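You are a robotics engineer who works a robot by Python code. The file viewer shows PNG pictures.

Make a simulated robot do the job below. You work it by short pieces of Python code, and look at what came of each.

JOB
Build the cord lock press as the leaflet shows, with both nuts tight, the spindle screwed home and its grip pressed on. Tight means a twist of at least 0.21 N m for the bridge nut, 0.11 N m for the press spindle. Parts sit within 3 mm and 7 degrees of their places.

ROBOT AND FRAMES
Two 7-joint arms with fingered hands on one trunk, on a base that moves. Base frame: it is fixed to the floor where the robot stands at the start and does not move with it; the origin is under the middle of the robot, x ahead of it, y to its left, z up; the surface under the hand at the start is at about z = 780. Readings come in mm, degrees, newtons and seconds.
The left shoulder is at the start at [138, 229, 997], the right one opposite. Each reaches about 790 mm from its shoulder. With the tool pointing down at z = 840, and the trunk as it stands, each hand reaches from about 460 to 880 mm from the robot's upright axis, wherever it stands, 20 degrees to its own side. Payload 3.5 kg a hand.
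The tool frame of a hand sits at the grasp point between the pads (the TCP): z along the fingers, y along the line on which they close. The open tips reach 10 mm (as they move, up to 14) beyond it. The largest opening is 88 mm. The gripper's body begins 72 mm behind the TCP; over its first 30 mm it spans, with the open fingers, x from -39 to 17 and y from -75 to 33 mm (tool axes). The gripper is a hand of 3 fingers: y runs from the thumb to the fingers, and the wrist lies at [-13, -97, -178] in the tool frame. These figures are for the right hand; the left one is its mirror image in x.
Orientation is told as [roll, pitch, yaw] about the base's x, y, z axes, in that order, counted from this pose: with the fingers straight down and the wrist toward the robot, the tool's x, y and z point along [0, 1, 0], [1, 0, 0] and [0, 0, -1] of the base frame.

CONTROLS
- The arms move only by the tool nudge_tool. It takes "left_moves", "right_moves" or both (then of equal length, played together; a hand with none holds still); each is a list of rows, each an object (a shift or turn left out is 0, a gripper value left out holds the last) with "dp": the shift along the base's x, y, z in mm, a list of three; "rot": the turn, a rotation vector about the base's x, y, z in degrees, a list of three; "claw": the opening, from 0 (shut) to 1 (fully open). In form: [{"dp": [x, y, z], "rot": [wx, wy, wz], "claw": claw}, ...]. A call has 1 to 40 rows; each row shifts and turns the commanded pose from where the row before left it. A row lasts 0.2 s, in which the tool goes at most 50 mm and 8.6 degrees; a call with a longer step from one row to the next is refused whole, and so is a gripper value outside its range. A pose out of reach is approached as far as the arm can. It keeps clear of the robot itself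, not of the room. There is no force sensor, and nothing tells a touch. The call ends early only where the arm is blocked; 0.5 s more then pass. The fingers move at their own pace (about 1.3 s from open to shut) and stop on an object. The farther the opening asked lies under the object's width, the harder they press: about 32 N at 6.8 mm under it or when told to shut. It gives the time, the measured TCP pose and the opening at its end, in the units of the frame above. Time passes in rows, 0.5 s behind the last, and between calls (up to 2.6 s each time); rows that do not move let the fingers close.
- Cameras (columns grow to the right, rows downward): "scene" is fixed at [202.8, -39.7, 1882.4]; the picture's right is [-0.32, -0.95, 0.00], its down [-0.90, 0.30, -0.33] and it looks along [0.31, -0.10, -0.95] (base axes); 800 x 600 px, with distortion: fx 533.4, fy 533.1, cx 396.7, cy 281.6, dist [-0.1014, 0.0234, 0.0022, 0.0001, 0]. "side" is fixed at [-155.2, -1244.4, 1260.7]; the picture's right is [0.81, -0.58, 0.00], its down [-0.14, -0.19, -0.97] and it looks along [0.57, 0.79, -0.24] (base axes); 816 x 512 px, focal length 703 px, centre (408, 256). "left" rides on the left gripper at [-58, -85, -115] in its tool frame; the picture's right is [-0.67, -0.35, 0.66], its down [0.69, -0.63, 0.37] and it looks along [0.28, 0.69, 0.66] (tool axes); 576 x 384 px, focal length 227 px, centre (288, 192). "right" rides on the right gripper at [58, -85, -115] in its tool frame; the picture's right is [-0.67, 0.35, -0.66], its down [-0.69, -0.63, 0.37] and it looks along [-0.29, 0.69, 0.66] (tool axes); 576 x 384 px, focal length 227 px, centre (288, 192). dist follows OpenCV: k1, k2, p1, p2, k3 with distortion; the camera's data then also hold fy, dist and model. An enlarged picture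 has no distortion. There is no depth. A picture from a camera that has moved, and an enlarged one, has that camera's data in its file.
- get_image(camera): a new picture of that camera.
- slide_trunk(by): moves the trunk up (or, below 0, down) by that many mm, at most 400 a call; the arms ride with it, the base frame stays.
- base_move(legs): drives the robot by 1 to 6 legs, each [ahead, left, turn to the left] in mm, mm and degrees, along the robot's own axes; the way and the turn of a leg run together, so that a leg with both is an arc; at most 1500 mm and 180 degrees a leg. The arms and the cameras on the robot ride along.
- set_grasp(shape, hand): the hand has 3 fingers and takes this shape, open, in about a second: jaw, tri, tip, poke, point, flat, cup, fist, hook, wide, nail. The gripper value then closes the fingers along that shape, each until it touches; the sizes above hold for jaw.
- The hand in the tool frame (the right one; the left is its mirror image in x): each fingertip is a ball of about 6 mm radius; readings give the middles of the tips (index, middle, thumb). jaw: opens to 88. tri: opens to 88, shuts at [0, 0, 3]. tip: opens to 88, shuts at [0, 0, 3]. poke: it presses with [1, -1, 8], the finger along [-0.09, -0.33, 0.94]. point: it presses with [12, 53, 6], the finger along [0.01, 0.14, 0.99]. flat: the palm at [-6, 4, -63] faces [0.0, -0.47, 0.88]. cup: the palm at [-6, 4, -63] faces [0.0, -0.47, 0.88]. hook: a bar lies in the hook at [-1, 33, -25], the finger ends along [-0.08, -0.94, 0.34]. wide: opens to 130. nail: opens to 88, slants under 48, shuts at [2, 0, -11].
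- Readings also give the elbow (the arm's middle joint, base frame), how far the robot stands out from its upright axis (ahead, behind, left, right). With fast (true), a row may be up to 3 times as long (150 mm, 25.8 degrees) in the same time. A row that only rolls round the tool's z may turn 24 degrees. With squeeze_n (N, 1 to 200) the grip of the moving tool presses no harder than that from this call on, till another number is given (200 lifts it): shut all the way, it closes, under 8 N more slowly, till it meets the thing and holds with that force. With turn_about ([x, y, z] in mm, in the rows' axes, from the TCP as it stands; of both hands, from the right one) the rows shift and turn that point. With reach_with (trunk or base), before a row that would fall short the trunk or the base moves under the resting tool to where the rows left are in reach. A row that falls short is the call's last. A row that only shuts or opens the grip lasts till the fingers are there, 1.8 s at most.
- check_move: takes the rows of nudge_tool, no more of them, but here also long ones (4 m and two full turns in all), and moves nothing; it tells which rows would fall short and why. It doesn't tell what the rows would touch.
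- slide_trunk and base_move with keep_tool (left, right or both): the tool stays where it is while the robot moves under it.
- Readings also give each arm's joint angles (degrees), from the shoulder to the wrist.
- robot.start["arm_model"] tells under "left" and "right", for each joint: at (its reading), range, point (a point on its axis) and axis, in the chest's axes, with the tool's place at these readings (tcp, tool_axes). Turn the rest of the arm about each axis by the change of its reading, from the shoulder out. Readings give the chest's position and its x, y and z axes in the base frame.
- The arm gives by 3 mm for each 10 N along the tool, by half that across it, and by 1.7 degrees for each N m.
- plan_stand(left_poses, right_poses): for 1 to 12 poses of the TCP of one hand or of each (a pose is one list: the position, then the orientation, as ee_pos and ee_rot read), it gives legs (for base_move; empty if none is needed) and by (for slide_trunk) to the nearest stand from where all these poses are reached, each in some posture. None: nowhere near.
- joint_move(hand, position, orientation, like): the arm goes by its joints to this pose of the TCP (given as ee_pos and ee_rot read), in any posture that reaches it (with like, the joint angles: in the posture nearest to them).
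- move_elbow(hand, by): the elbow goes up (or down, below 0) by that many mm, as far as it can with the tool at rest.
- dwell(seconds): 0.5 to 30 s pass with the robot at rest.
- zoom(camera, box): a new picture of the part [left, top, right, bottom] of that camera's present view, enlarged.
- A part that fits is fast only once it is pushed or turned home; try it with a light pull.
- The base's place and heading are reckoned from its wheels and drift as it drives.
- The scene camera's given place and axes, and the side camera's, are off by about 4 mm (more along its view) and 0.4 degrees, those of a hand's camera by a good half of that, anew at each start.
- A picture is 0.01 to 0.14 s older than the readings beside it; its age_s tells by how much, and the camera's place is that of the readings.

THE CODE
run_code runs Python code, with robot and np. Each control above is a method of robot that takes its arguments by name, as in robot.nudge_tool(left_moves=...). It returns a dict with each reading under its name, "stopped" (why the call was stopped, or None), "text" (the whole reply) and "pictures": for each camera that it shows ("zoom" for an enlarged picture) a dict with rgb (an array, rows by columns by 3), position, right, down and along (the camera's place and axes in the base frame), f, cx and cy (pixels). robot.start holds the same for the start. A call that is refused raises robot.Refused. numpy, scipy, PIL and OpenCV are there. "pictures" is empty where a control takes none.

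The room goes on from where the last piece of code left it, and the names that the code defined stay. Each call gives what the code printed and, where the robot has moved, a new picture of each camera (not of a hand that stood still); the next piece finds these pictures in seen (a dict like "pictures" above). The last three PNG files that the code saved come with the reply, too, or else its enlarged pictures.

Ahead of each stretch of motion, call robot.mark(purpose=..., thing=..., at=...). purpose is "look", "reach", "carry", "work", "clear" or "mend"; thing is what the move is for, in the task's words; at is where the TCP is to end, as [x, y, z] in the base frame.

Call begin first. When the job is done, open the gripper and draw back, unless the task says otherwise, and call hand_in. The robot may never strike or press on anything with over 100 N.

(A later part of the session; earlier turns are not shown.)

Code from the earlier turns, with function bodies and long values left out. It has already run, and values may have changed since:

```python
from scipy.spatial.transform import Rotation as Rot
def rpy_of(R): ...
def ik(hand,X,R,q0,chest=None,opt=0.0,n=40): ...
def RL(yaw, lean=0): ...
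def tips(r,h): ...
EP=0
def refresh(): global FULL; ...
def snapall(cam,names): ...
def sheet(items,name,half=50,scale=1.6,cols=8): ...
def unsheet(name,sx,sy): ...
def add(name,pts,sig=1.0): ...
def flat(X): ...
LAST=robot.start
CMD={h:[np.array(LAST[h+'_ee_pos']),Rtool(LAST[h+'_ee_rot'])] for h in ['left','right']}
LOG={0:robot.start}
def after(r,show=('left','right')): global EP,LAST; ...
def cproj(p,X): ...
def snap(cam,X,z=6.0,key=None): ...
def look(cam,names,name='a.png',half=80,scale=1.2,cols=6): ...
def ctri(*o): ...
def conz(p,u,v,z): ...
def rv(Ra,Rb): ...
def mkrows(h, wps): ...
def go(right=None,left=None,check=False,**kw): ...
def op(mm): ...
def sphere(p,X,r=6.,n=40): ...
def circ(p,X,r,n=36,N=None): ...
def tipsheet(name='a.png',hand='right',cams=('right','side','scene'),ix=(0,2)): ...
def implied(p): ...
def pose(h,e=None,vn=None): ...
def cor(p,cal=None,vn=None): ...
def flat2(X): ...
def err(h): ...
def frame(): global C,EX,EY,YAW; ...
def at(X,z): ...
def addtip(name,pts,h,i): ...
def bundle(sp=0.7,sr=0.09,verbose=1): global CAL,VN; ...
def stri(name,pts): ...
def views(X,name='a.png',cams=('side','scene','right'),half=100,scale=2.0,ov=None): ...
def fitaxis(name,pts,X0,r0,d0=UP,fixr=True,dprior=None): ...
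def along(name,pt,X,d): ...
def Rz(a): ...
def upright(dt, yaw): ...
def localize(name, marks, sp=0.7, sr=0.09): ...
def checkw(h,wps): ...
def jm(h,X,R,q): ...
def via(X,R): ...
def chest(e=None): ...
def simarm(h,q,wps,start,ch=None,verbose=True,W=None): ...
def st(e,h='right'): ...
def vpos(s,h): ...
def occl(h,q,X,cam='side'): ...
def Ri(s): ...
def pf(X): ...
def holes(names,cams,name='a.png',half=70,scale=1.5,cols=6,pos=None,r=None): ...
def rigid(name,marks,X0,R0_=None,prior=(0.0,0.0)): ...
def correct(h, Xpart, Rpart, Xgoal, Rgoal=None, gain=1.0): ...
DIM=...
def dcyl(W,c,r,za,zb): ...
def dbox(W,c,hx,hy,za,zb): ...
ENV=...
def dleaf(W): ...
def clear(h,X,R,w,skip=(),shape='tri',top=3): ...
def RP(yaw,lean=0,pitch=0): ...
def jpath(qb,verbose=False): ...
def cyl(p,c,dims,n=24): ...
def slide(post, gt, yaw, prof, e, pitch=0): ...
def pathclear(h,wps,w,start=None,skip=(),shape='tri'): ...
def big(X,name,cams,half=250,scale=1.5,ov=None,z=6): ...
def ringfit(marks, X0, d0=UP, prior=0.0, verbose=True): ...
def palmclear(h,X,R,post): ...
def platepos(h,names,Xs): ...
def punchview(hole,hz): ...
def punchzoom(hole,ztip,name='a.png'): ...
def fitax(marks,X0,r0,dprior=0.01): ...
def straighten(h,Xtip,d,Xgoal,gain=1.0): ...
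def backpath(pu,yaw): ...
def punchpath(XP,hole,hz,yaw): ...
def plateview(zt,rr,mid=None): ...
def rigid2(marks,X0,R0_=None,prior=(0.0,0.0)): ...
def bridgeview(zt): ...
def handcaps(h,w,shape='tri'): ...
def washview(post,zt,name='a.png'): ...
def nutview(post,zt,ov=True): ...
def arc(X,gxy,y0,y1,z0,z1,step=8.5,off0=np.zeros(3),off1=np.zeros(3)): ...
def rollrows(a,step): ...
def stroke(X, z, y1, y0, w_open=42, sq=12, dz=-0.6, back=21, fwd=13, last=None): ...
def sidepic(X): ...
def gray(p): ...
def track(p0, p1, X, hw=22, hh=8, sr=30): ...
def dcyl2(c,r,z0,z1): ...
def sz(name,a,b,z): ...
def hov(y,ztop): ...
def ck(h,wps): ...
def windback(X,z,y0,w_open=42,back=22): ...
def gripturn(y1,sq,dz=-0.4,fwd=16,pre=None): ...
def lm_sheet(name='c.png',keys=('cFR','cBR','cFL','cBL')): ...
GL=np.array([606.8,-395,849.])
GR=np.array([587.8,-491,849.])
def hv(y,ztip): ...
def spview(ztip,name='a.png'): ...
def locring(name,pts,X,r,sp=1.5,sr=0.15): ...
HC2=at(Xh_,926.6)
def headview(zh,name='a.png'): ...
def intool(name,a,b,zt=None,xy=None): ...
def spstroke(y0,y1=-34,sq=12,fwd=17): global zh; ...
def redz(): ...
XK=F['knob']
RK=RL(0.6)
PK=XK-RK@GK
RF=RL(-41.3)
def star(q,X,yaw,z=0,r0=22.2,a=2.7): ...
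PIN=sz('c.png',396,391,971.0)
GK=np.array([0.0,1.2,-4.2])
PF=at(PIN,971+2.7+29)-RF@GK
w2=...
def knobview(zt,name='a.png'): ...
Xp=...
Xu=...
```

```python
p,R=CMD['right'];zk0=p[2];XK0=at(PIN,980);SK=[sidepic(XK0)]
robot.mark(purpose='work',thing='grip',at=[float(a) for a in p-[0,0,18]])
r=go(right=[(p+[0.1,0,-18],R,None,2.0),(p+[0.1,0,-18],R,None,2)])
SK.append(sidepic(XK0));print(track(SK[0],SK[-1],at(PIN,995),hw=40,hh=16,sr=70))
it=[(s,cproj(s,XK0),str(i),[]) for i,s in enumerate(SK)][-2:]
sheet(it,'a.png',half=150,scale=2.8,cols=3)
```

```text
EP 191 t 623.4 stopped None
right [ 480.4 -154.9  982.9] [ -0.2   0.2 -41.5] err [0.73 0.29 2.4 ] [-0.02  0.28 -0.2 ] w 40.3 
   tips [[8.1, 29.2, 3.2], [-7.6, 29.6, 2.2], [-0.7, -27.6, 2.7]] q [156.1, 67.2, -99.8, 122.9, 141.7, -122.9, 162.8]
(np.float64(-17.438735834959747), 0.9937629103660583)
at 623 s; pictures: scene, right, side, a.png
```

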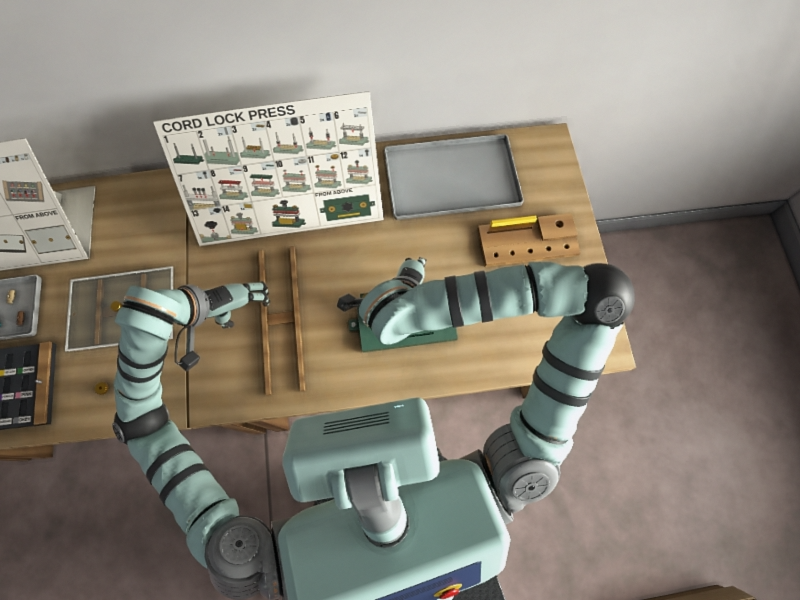

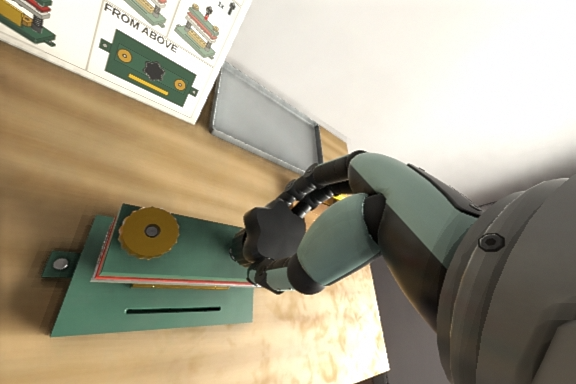

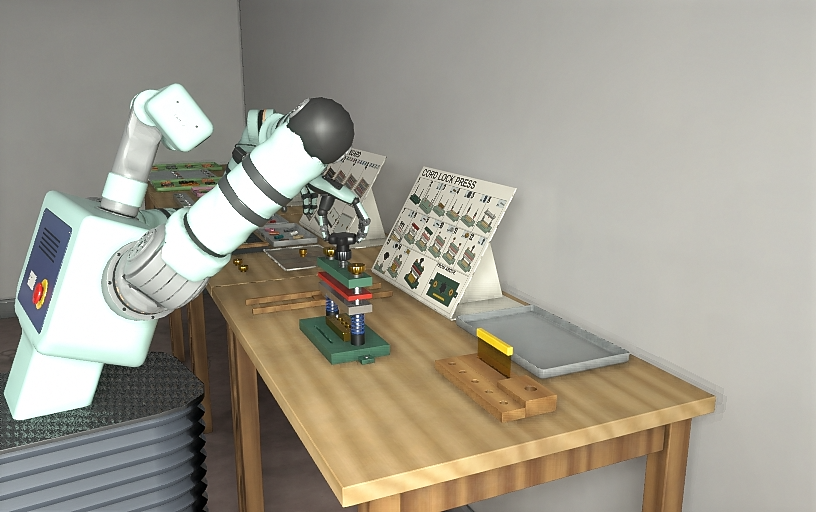

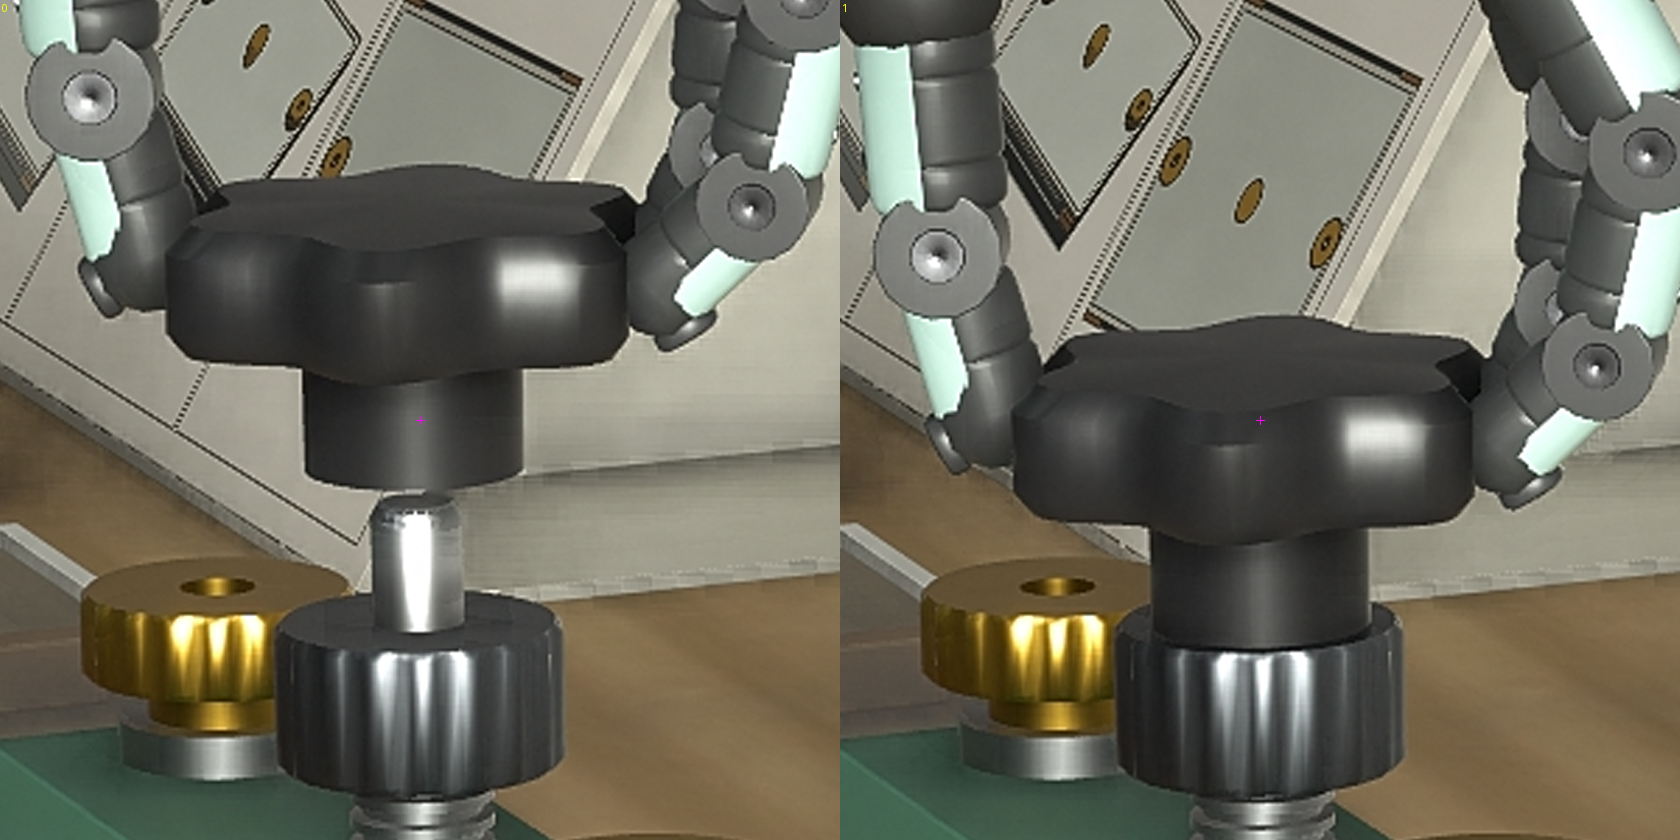

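```python
p,R=CMD['right']
r=go(right=[(p+[0,0,-7],R,None,1.5),(p+[0,0,-7],R,None,2)],squeeze_n=30)
SK.append(sidepic(XK0));print(track(SK[1],SK[-1],at(PIN,975),hw=40,hh=16,sr=20))
it=[(s,cproj(s,at(PIN,968)),str(i),[]) for i,s in enumerate(SK)][-2:]
sheet(it,'a.png',half=120,scale=3.6,cols=3)
```

```text
EP 192 t 624.8 stopped None
right [ 480.4 -152.9  981.6] [  0.3  -0.4 -41.5] err [0.73 2.29 8.1 ] [-0.04 -0.5  -0.2 ] w 39.0 
   tips [[6.6, 29.2, 3.0], [-7.6, 29.6, 2.2], [-0.8, -27.5, 2.1]] q [155.8, 67.0, -99.9, 123.2, 140.9, -122.6, 163.1]
(np.float64(0.4685532501510425), 0.9986813068389893)
at 625 s; pictures: scene, side, a.png
```

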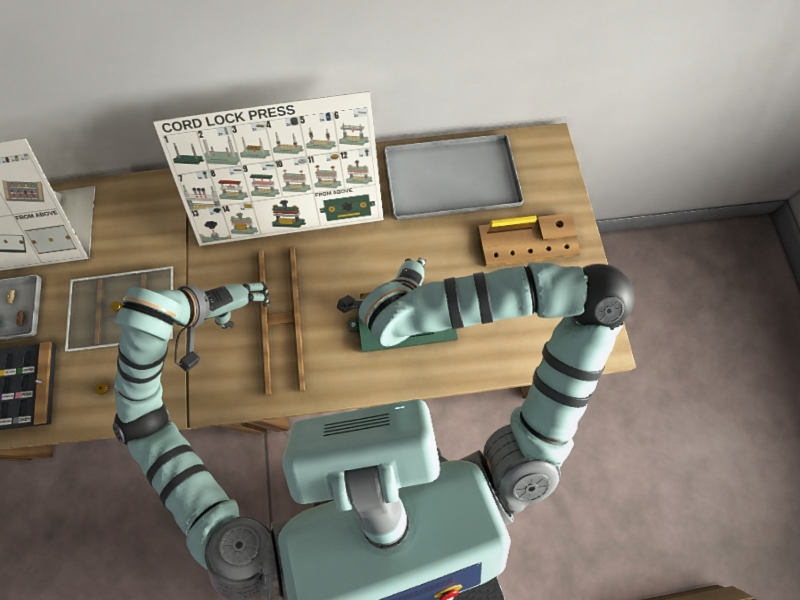

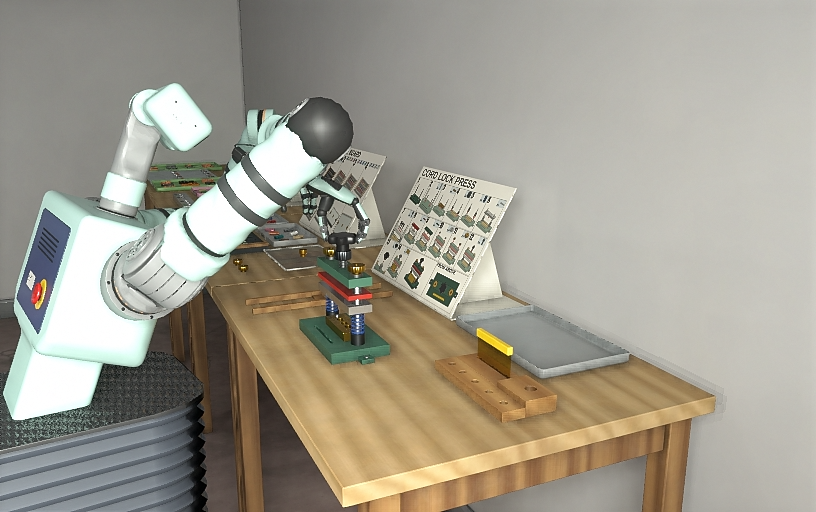

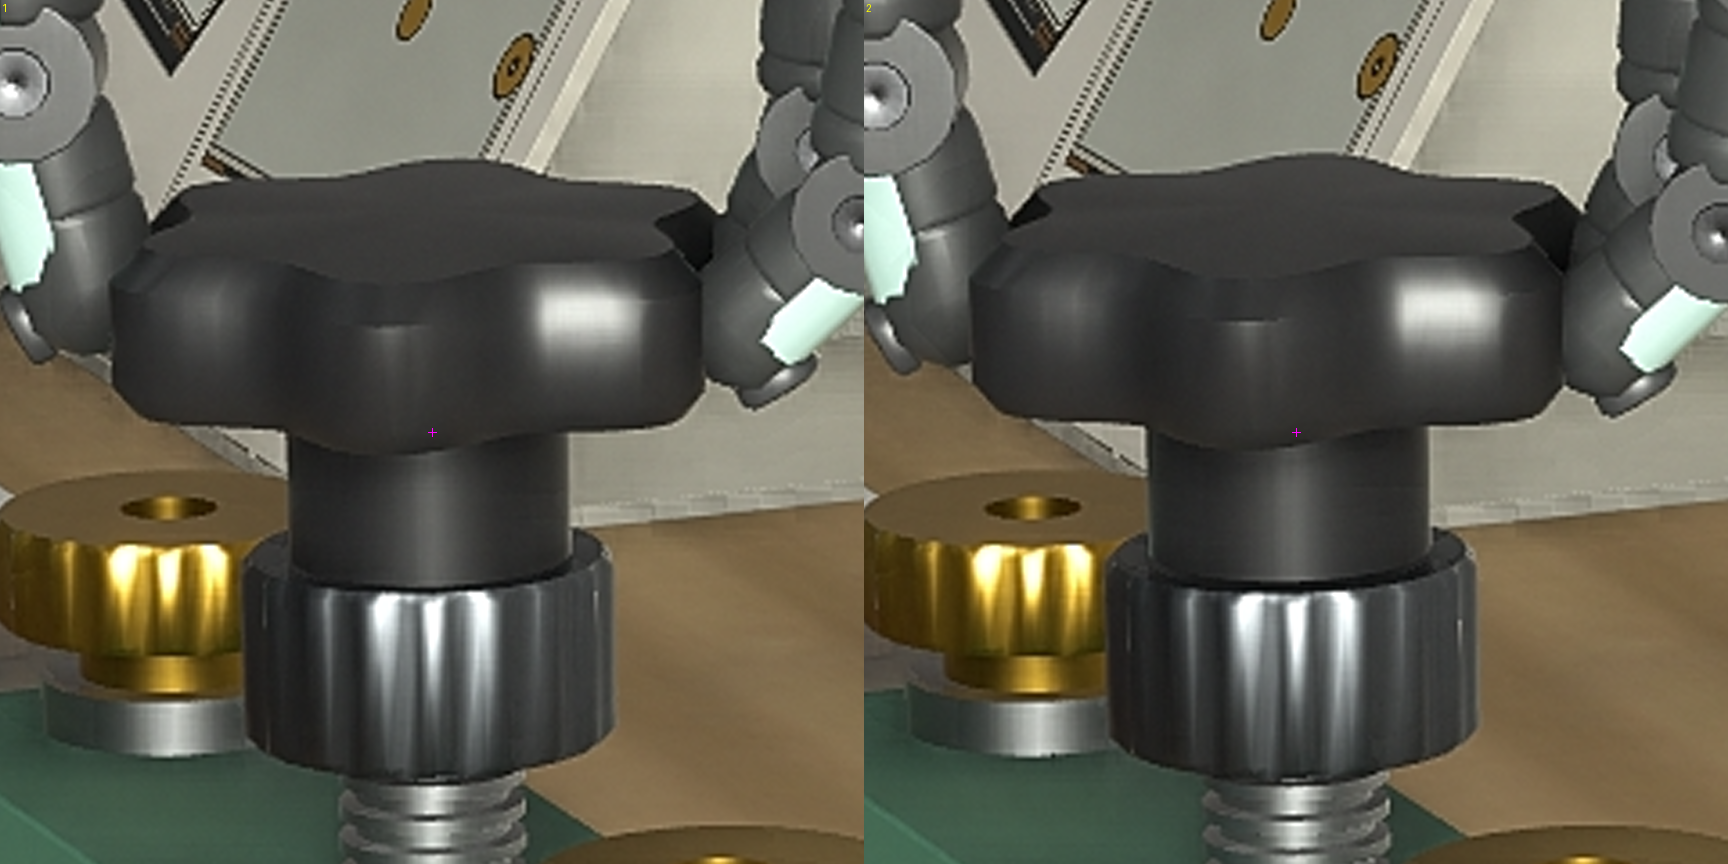

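```python
p,R=CMD['right'];print(p)
r=go(right=[(at(p,983.4),R,None,2.6),(at(p,983.4),R,None,2)])
SK.append(sidepic(XK0));print(track(SK[2],SK[-1],at(PIN,975),hw=40,hh=16,sr=20))
it=[(s,cproj(s,at(PIN,968)),str(i),[]) for i,s in enumerate(SK)][-2:]
sheet(it,'a.png',half=120,scale=3.6,cols=3)
```

```text
[ 479.668 -155.192  973.5  ]
EP 193 t 625.9 stopped None
right [ 481.9 -152.6  983.4] [  0.    0.  -41.6] err [2.23 2.59 0.  ] [ 0.   0.  -0.3] w 37.8 
   tips [[6.9, 27.4, 2.8], [-7.6, 29.6, 2.2], [-0.8, -27.5, 2.1]] q [156.7, 67.1, -100.2, 122.9, 141.9, -122.8, 162.9]
(np.float64(-0.0), 0.9991428256034851)
at 626 s; pictures: scene, side, a.png
```

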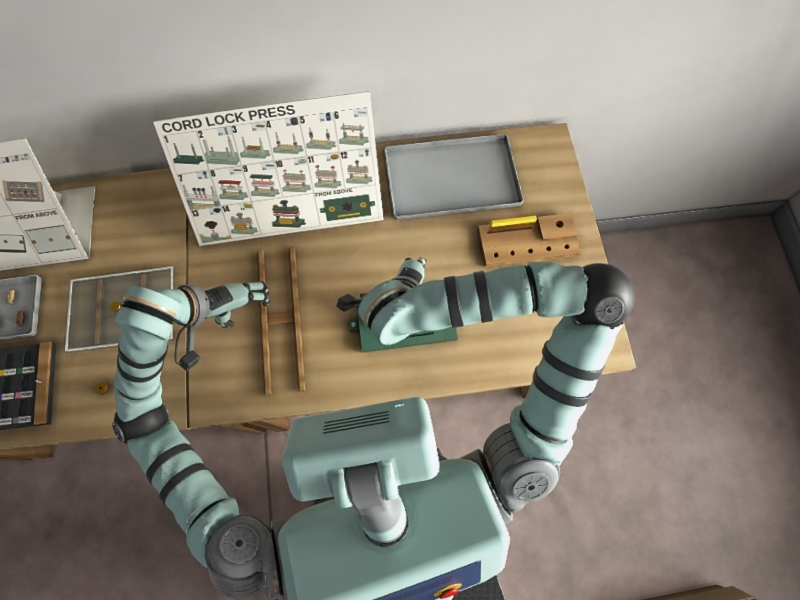

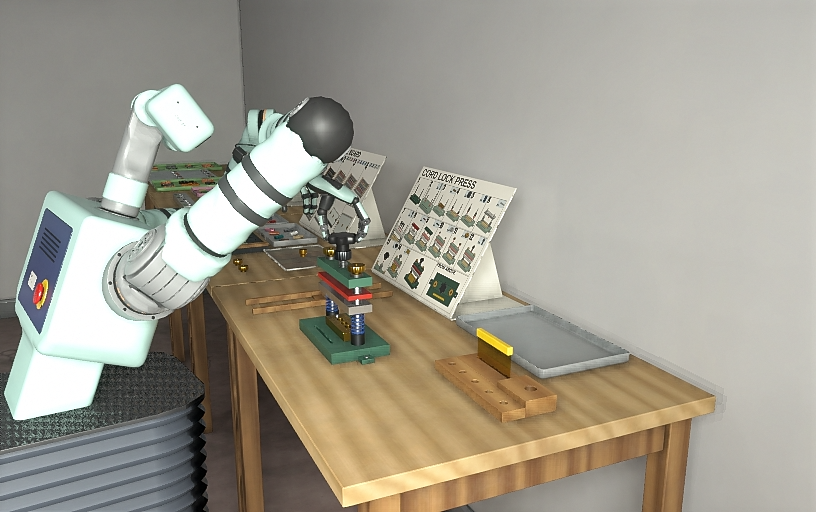

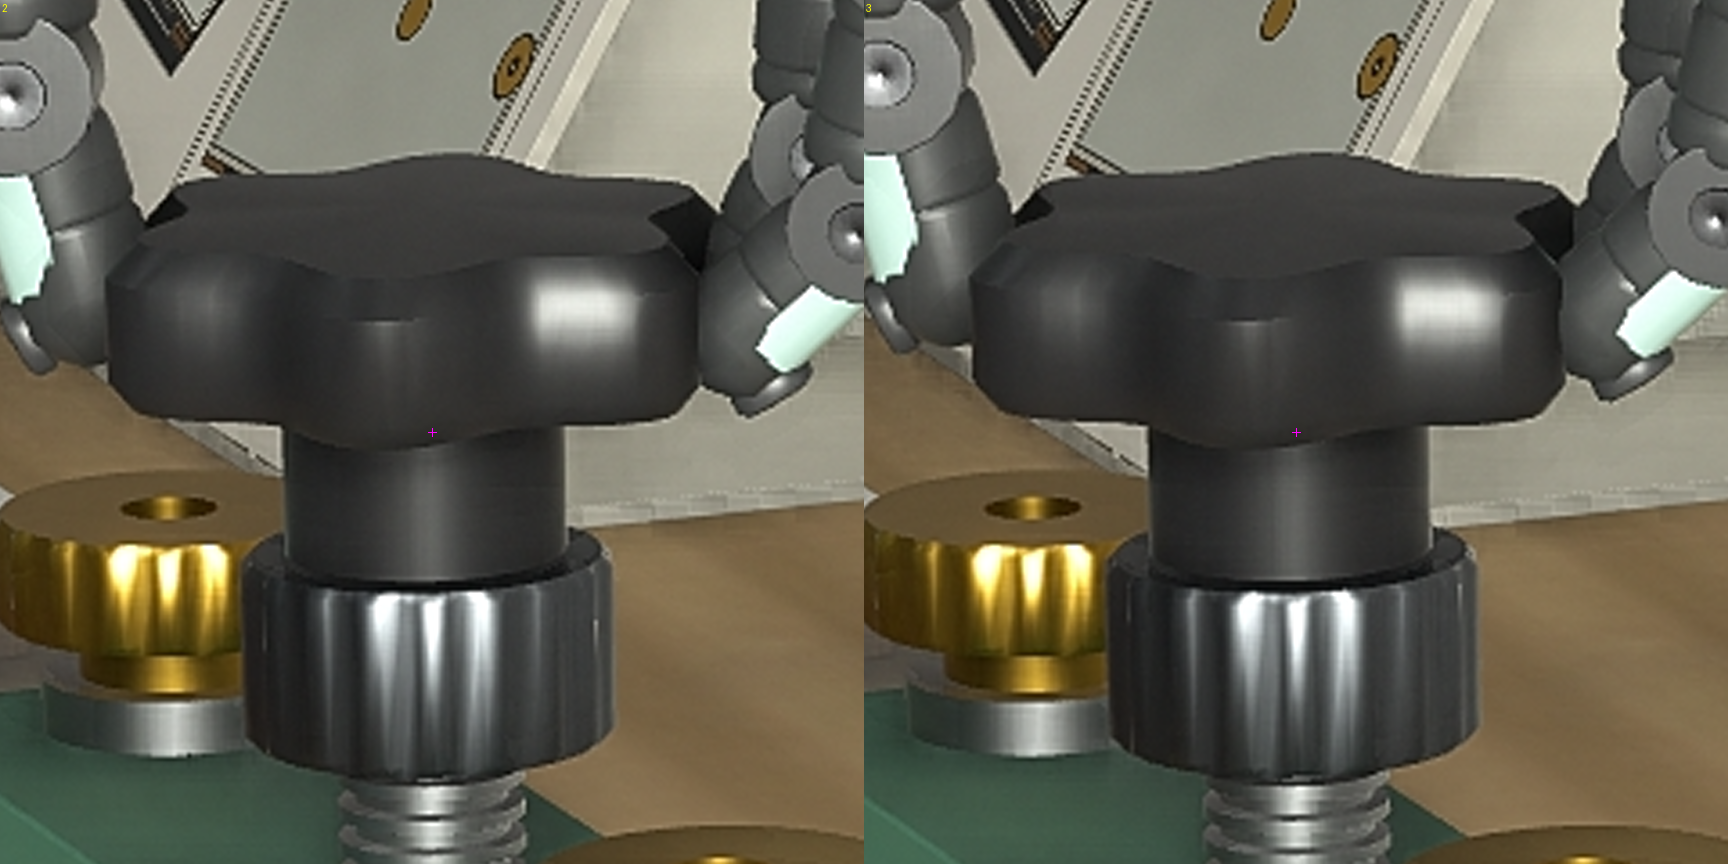

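```python
ENV['knobP']=dcyl2(PIN,27.6,972,987.2);ENV['hub']=dcyl2(PIN,12,957,972);del ENV['spin_pin']
it=[]
for X,n in ((GL,'L'),(GR,'R')):
    for c,z in (('scene',6),('side',6)):
        q=snap(c,X-[0,0,22],z=z)
        if q is not None: it.append((q,cproj(q,X-[0,0,22]),c+n,[]))
sheet(it,'h.png',half=130,scale=3.4,cols=2)
```

```text
at 626 s; pictures: h.png
```

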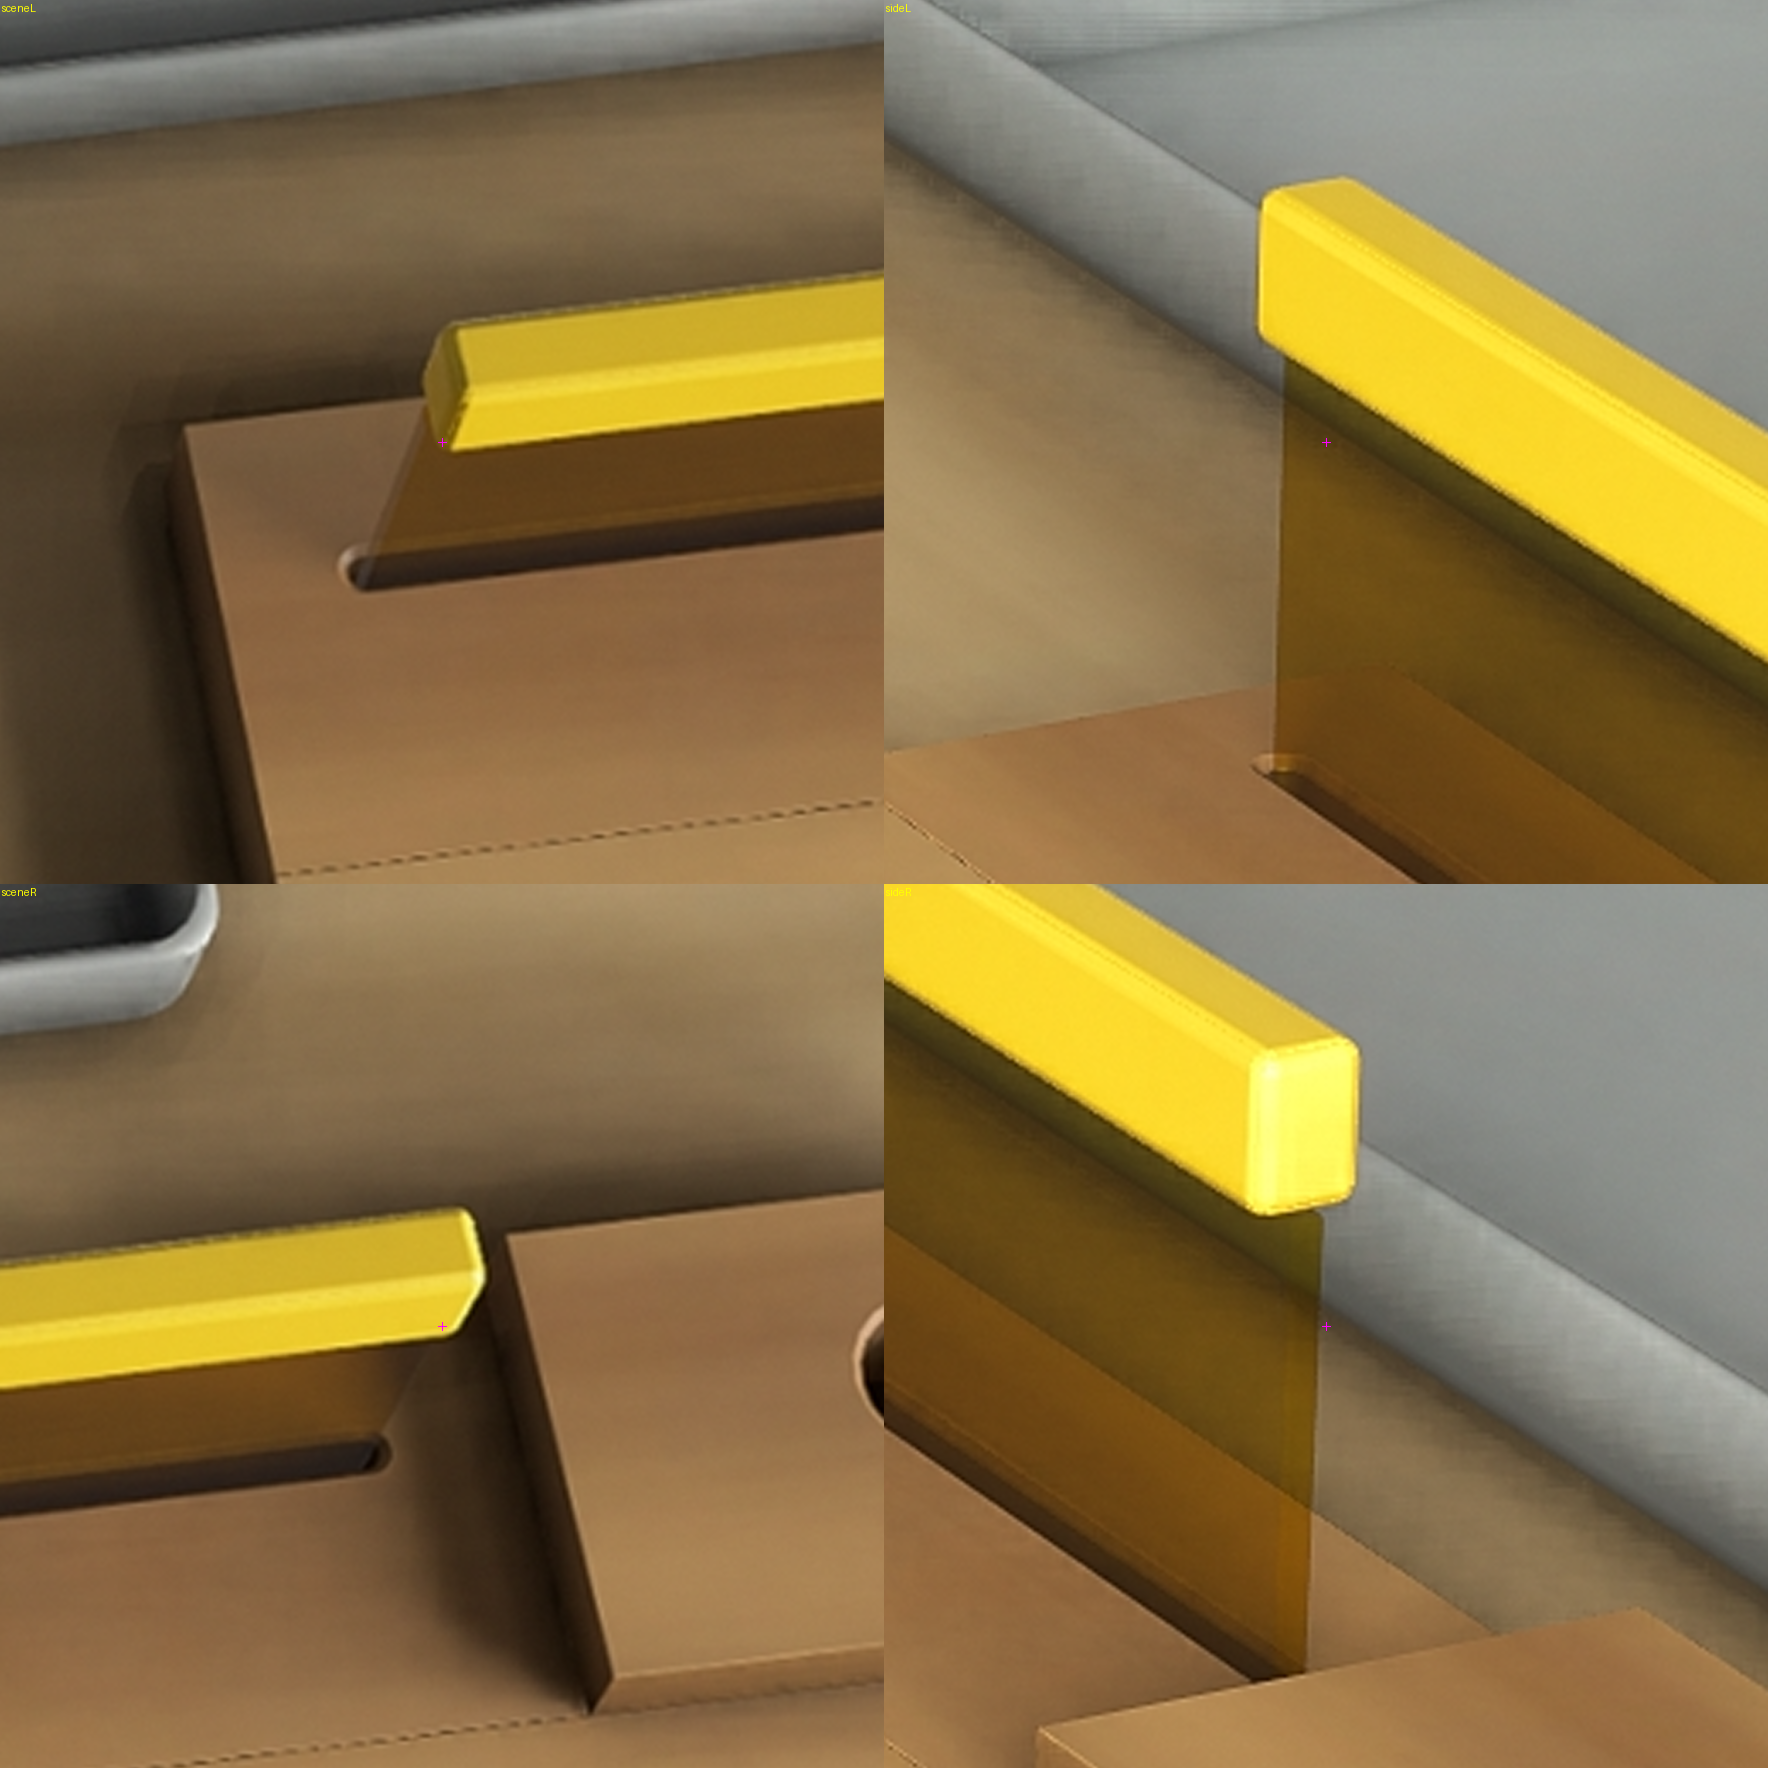

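```python
gL,res=stri('h.png',[(462,358),(1308,184)]);print(gL,res)
gR,res=stri('h.png',[(472,1240),(1305,1042)]);print(gR,res)
gC=(gL+gR)/2;d=gL-gR;print('centre',gC,'len',np.linalg.norm(d),'yaw',np.degrees(np.arctan2(-d[0],d[1])))
s1=sz('h.png',338,570,796.8);s2=sz('h.png',392,1452,796.8);print('rack slot',s1,s2,(s1+s2)/2,np.linalg.norm(s1-s2))
q0=cor(unsheet('h.png',1305,1100)[0]);s=((gR-q0['position'])@q0['along'])/q0['f']/3.4
vd=(gR-q0['position'])[:2];vd/=np.linalg.norm(vd);k=abs(vd@EY[:2]);print('bar w',(1359-1250)*s/k,'h',(1208-1046)*s/0.93,'plate t',(1322-1287)*s/k)
print(C,EX,EY)
```

```text
[ 606.332 -392.836  849.534] [0.38, 0.38]
[ 587.587 -488.101  849.872] [0.38, 0.38]
centre [ 596.96  -440.469  849.703] len 97.09256540803993 yaw -11.131866609774226
rack slot [ 607.657 -388.412  796.8  ] [ 586.312 -492.329  796.8  ] [ 596.985 -440.37   796.8  ] 106.0859932957088
bar w 10.142136748975469 h 13.536388631649734 plate t 3.2566494148086367
[ 480.194 -155.636  800.52 ] [ 0.981 -0.196  0.   ] [0.196 0.981 0.   ]
at 626 s; pictures: none, as the robot has not moved
```

```python
SC0=at(C-41.9*EX,800.8);print(SC0)
gC=np.array([596.96,-440.45,849.7])
q_now=np.array(LAST['right_joint angles'])
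for lam in (15,20,28,36):
    Rg=RL(78.7,-lam)
    print('lam',lam,'wrist slot',(at(SC0,850)+Rg@[-13,-97,-178]).round(),'rack',(at(gC,844)+Rg@[-13,-97,-178]).round())
    w=[(at(CMD['right'][0],1020),RF),((540,-300,990),RL(0,-lam*.3)),((590,-430,900),RL(55,-lam*.8)),(at(gC,870),Rg),(at(gC,844),Rg),(at(gC,885),Rg),((430,-260,885),Rg),(at(SC0,868),Rg),(at(SC0,848),Rg)]
    o=simarm('right',q_now,w,st(EP,'right'))
```

```text
[ 439.103 -147.443  800.8  ]
lam 15 wrist slot [ 387. -236. 1025.] rack [ 545. -529. 1019.]
[ 480. -155. 1020.] [ 161.   68. -100.  119.  147. -127.  160.] e0 m9 [ 303. -372. 1207.] 1202
[ 540. -300.  990.] [129.  99. -78. 118. 118. -98.  78.] e0 m26 [ 244. -494. 1096.] 1096
[ 590. -430.  900.] [110. 104. -86.  89. 147. -69. -37.] e0 m17 [ 223. -511. 1066.] 1066
[ 597. -440.  870.] [104.  98. -86.  76. 164. -81. -67.] e3 m0 [ 254. -504. 1054.] 1054
[ 597. -440.  844.] [101.  98. -86.  77. 164. -77. -71.] e2 m0 [ 255. -505. 1048.] 1048
[ 597. -440.  885.] [105.  98. -84.  76. 164. -84. -65.] e3 m0 [ 254. -504. 1056.] 1052
[ 430. -260.  885.] [109. 120. -77. 137. 140. -57. -32.] e0 m7 [ 143. -519. 1074.] 1058
[ 439. -147.  868.] [110.  96. -73. 143. 111. -53.   6.] e0 m1 [ 265. -496. 1067.] 1067
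[ 439. -147.  848.] [107.  95. -75. 143. 105. -51.   7.] e0 m1 [ 269. -496. 1060.] 1060
lam 20 wrist slot [ 372. -233. 1022.] rack [ 530. -526. 1016.]
[ 480. -155. 1020.] [ 161.   68. -100.  119.  147. -127.  160.] e0 m9 [ 303. -372. 1207.] 1202
[ 540. -300.  990.] [130.  98. -78. 118. 118. -99.  78.] e0 m26 [ 247. -493. 1097.] 1097
[ 590. -430.  900.] [111. 106. -86.  93. 142. -64. -38.] e0 m22 [ 214. -513. 1067.] 1067
[ 597. -440.  870.] [105. 101. -87.  81. 162. -74. -73.] e0 m2 [ 239. -509. 1057.] 1057
[ 597. -440.  844.] [102. 101. -88.  82. 163. -70. -77.] e0 m1 [ 240. -510. 1052.] 1052
[ 597. -440.  885.] [107. 101. -86.  80. 162. -77. -70.] e0 m2 [ 239. -508. 1059.] 1056
[ 430. -260.  885.] [109. 122. -78. 141. 135. -53. -34.] e0 m3 [ 130. -518. 1074.] 1061
[ 439. -147.  868.] [109.  97. -73. 144. 104. -53.  11.] e14 m0 [ 261. -498. 1066.] 1066
[ 439. -147.  848.] [106.  96. -74. 144.  97. -51.  12.] e21 m0 [ 265. -498. 1059.] 1059
lam 28 wrist slot [ 349. -228. 1013.] rack [ 507. -521. 1007.]
[ 480. -155. 1020.] [ 161.   68. -100.  119.  147. -127.  160.] e0 m9 [ 303. -372. 1207.] 1202
[ 540. -300.  990.] [ 130.   97.  -78.  119.  117. -102.   80.] e0 m25 [ 251. -490. 1098.] 1098
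[ 590. -430.  900.] [111. 109. -87.  99. 134. -57. -39.] e0 m30 [ 199. -516. 1067.] 1067
[ 597. -440.  870.] [106. 106. -90.  88. 160. -62. -81.] e0 m4 [ 216. -514. 1060.] 1060
[ 597. -440.  844.] [103. 105. -92.  89. 160. -58. -86.] e0 m4 [ 219. -515. 1056.] 1056
[ 597. -440.  885.] [108. 106. -89.  88. 159. -65. -79.] e0 m5 [ 215. -514. 1062.] 1059
[ 430. -260.  885.] [107. 126. -77. 144. 126. -44. -35.] e14 m0 [ 110. -516. 1076.] 1064
[ 439. -147.  868.] [103.  98. -66. 144.  91. -54.  17.] e55 m0 [ 255. -502. 1061.] 1061
[ 439. -147.  848.] [ 99.  97. -68. 144.  85. -53.  19.] e63 m0 [ 259. -503. 1053.] 1053
lam 36 wrist slot [ 328. -224. 1002.] rack [ 486. -517.  996.]
[ 480. -155. 1020.] [ 161.   68. -100.  119.  147. -127.  160.] e0 m9 [ 303. -372. 1207.] 1202
[ 540. -300.  990.] [ 130.   96.  -79.  119.  117. -104.   81.] e0 m25 [ 256. -488. 1100.] 1100
[ 590. -430.  900.] [111. 112. -88. 104. 126. -50. -39.] e0 m35 [ 186. -518. 1068.] 1068
[ 597. -440.  870.] [108. 110. -94.  94. 158. -51. -91.] e0 m6 [ 196. -518. 1062.] 1062
[ 597. -440.  844.] [106. 109. -96.  95. 160. -47. -97.] e0 m4 [ 200. -518. 1059.] 1059
[ 597. -440.  885.] [109. 110. -93.  94. 157. -54. -88.] e0 m7 [ 195. -518. 1064.] 1062
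[ 430. -260.  885.] [104. 131. -76. 144. 115. -35. -37.] e57 m0 [  85. -510. 1081.] 1065
[ 439. -147.  868.] [ 94.  99. -58. 144.  80. -57.  23.] e97 m0 [ 246. -507. 1053.] 1053
[ 439. -147.  848.] [ 89.  98. -59. 144.  73. -56.  26.] e105 m0 [ 250. -508. 1043.] 1043
at 626 s; pictures: none, as the robot has not moved
```

```python
for lam in (17,20,24):
    Rg=RL(78.7,-lam);o_=[float(a) for a in rpy_of(Rg)]
    poses=[[float(a) for a in X]+o_ for X in (at(gC,844),at(gC,880),at(SC0,870),at(SC0,846))]
    t=robot.plan_stand(right_poses=poses);print(lam,o_,{k:v for k,v in t.items() if k not in('pictures',)})
chs=sorted({(round(L['chest position'][2]/10)*10,round(L['chest position'][0]/5)*5,round(np.degrees(np.arcsin(L['chest axes'][2][0]))),tuple(L['trunk travel left (down, up)'])) for L in LOG.values() if 'chest position' in L});print(chs)
```

```text
17 [-17.0, 0.0, 78.70000000000002] {'stopped': None, 'text': 'legs: [[0.0, -75.0, 0.0]]\nby: 0.0', 'legs': [[0.0, -75.0, 0.0]], 'by': 0.0}
20 [-19.999999999999996, 0.0, 78.70000000000002] {'stopped': None, 'text': 'legs: [[0.0, -75.0, 0.0]]\nby: 0.0', 'legs': [[0.0, -75.0, 0.0]], 'by': 0.0}
24 [-24.0, 0.0, 78.70000000000002] {'stopped': None, 'text': 'legs: [[0.0, -75.0, 0.0]]\nby: 0.0', 'legs': [[0.0, -75.0, 0.0]], 'by': 0.0}
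[(970, 85, 22, (-74.0, 380.0)), (970, 90, 22, (-74.0, 380.0)), (970, 90, 22, (-70.0, 385.0)), (970, 90, 23, (-70.0, 385.0)), (980, 85, 21, (-75.0, 379.0)), (980, 85, 22, (-75.0, 379.0)), (980, 85, 22, (-75.0, 380.0)), (980, 85, 22, (-74.0, 380.0)), (980, 85, 22, (-70.0, 385.0)), (980, 90, 22, (-75.0, 379.0)), (980, 90, 22, (-74.0, 380.0)), (990, 80, 21, (-83.0, 371.0))]
at 626 s; pictures: scene, side
```

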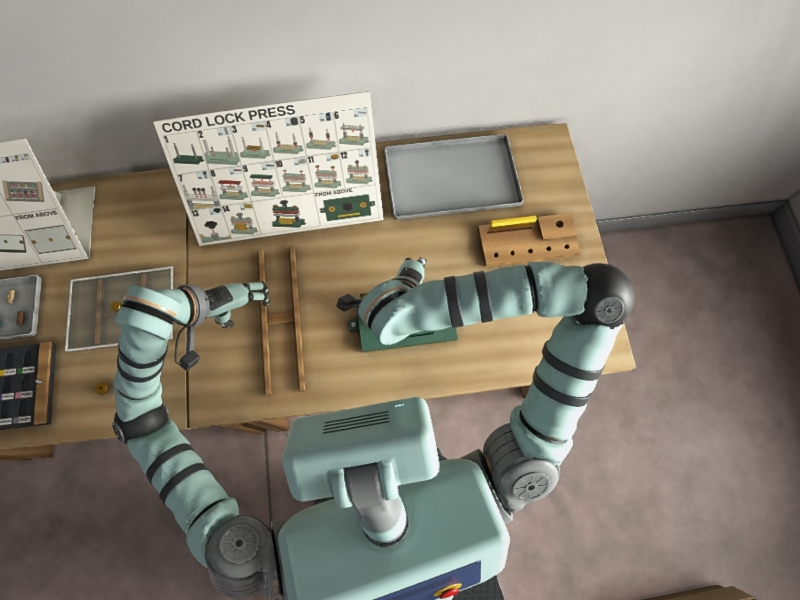

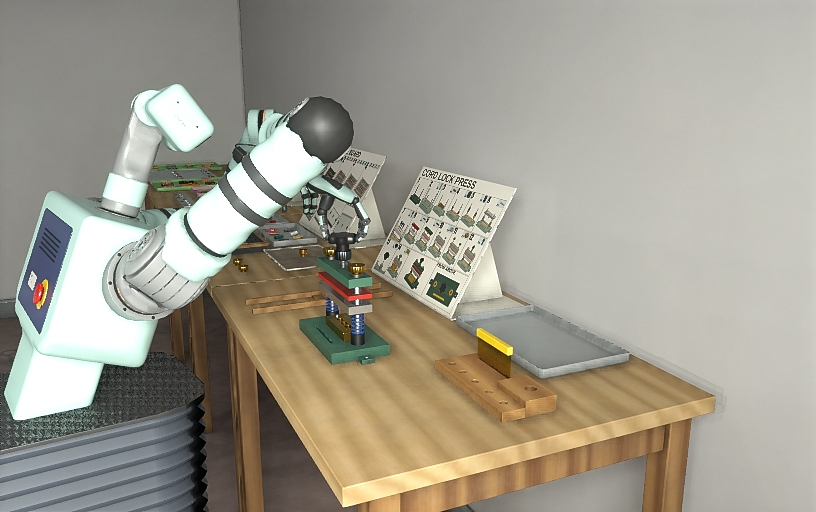

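```python
c0,A0=chest()
D=np.array([[L['chest position'][2],L['chest position'][0],np.degrees(np.arcsin(L['chest axes'][2][0]))] for L in LOG.values() if 'chest position' in L])
print('dx/dz',np.polyfit(D[:,0],D[:,1],1)[0],'dbow/dz',np.polyfit(D[:,0],D[:,2],1)[0])
def chs(dx,dy,dz=0,db=0):
    return (c0+[dx,dy,dz],A0@Rot.from_euler('y',db,degrees=True).as_matrix().T)
print(chs(0,0,0,-7)[1].round(2))
lam=20;Rg=RL(78.7,-lam)
w=[(at(CMD['right'][0],1020),RF),((540,-300,990),RL(0,-lam*.3)),((590,-430,900),RL(55,-lam*.8)),(at(gC,870),Rg),(at(gC,844),Rg),(at(gC,885),Rg),((430,-290,885),Rg),((425,-200,880),Rg),(at(SC0,868),Rg),(at(SC0,848),Rg)]
for nm,ch in (('back70',chs(-70,0)),('back60 right60',chs(-60,-60)),('right75',chs(0,-75)),('up80',chs(-45,0,80,-8))):
    print(nm)
    q=ik('right',w[0][0],w[0][1],q_now,ch)[0]
    o=simarm('right',q,w,(w[0][0],w[0][1]),ch=ch,verbose=False)
    for k in (3,4,6,7,8,9): print('   ',o[k][0].round(),o[k][1].round())
```

```text
dx/dz -0.4837379229515151 dbow/dz -0.0905448650824856
[[ 0.97 -0.   -0.26]
 [-0.    1.   -0.  ]
 [ 0.26  0.    0.97]]
back70
    [ 90.  82. -59.  56. 154. -89. -66.] [ 249. -478. 1008.]
    [ 87.  82. -59.  57. 154. -85. -69.] [ 247. -481.  998.]
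    [ 84. 112. -57. 123. 141. -54. -44.] [ 113. -517. 1072.]
    [ 89.  99. -54. 131. 119. -56. -13.] [ 177. -508. 1046.]
    [ 93.  86. -57. 130. 108. -60.   1.] [ 235. -485. 1025.]
    [ 91.  85. -58. 130. 103. -58.   2.] [ 236. -486. 1016.]
back60 right60
    [ 86.  85. -54.  73. 146. -80. -57.] [ 246. -547. 1005.]
    [ 83.  84. -54.  74. 145. -76. -60.] [ 244. -549.  995.]
    [ 85. 105. -52. 130. 127. -55. -23.] [ 156. -575. 1058.]
    [ 93.  87. -54. 134. 108. -63.   7.] [ 241. -547. 1029.]
    [ 97.  74. -58. 131. 100. -68.  18.] [ 295. -508. 1012.]
    [ 94.  73. -59. 131.  95. -66.  18.] [ 295. -509. 1000.]
right75
    [ 91.  99. -67.  93. 149. -67. -59.] [ 249. -584. 1042.]
    [ 88.  98. -68.  94. 148. -62. -62.] [ 250. -585. 1036.]
    [ 95. 114. -61. 143. 125. -49. -18.] [ 174. -591. 1077.]
    [100.  90. -58. 144. 104. -62.  20.] [ 288. -565. 1049.]
    [103.  75. -62. 142.  95. -69.  34.] [ 355. -520. 1031.]
    [100.  74. -63. 143.  90. -68.  35.] [ 357. -520. 1018.]
up80
    [ 77.  85. -72.  67. 158. -70. -80.] [ 247. -496. 1084.]
    [ 74.  83. -72.  66. 158. -68. -83.] [ 250. -495. 1073.]
    [ 76. 110. -73. 130. 127. -37. -51.] [ 133. -521. 1150.]
    [ 80.  97. -71. 138.  95. -40. -10.] [ 197. -513. 1121.]
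    [ 82.  84. -71. 136.  83. -47.   8.] [ 256. -490. 1093.]
    [ 79.  82. -72. 136.  78. -46.   9.] [ 259. -489. 1082.]
at 626 s; pictures: none, as the robot has not moved
```

```python
p,R=CMD['right']
robot.mark(purpose='clear',thing='grip',at=[480,-155,1008])
r=robot.nudge_tool(right_moves=[{'claw':op(68)}]+mkrows('right',[(at(p,1008),R,None,12.5)])[0]);CMD['right']=[at(p,1008),R];after(r,['right'])
robot.mark(purpose='reach',thing='guard',at=[597,-440.5,844])
r=robot.slide_trunk(by=80)
for h in ('left','right'): CMD[h]=[np.array(r[h+'_ee_pos']),CMD[h][1]]
after(r);print(r['chest position'],r['chest axes'],r['trunk travel left (down, up)'])
r=robot.set_grasp(shape='wide',hand='right');after(r,['right'])
```

```text
EP 194 t 628.4 stopped None
right [ 479.9 -154.6 1009. ] [  0.1   0.  -41.6] err [0.23 0.59 1.  ] [ 0.07 -0.07 -0.3 ] w 67.7 
   tips [[8.3, 39.5, 3.0], [-6.8, 39.9, 3.3], [0.2, -40.9, 2.6]] q [159.8, 67.3, -100.5, 119.8, 145.4, -125.1, 160.9]
EP 195 t 630.0 stopped None
left [ 532.6  126.1 1064.5] [ -0.4  -3.1 -72. ] err [0. 0. 0.] [-0.22  0.35 -0.02] w 56.6 
   tips [[-6.3, 34.9, 3.2], [8.0, 35.8, 4.0], [-0.7, -36.0, 1.5]] q [87.9, 60.9, -36.1, 96.3, 134.7, -98.2, 15.7]
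right [ 483.6 -153.8 1086. ] [ -0.4   0.1 -41.7] err [0. 0. 0.] [-0.23  0.34 -0.4 ] w 67.7 
   tips [[8.3, 39.5, 3.0], [-6.8, 39.9, 3.3], [0.2, -40.9, 2.6]] q [160.3, 58.8, -119.8, 113.6, 134.6, -100.9, 142.8]
[46.0, -0.5, 1073.0] [[0.9709, -0.0001, -0.2393], [0.0, 1.0, -0.0004], [0.2393, 0.0004, 0.9709]] [-155.0, 300.0]
EP 196 t 630.9 stopped None
right [ 479.5 -153.1 1087.5] [ -0.2   0.  -41.7] err [-4.1  0.7  1.5] [-0.15  0.13 -0.4 ] w 127.7 
   tips [[6.4, 70.2, -11.8], [-9.4, 69.1, -9.4], [-0.5, -70.5, -11.7]] q [160.6, 58.9, -119.8, 113.9, 134.7, -101.0, 142.9]
at 631 s; pictures: scene, right, left, side
```

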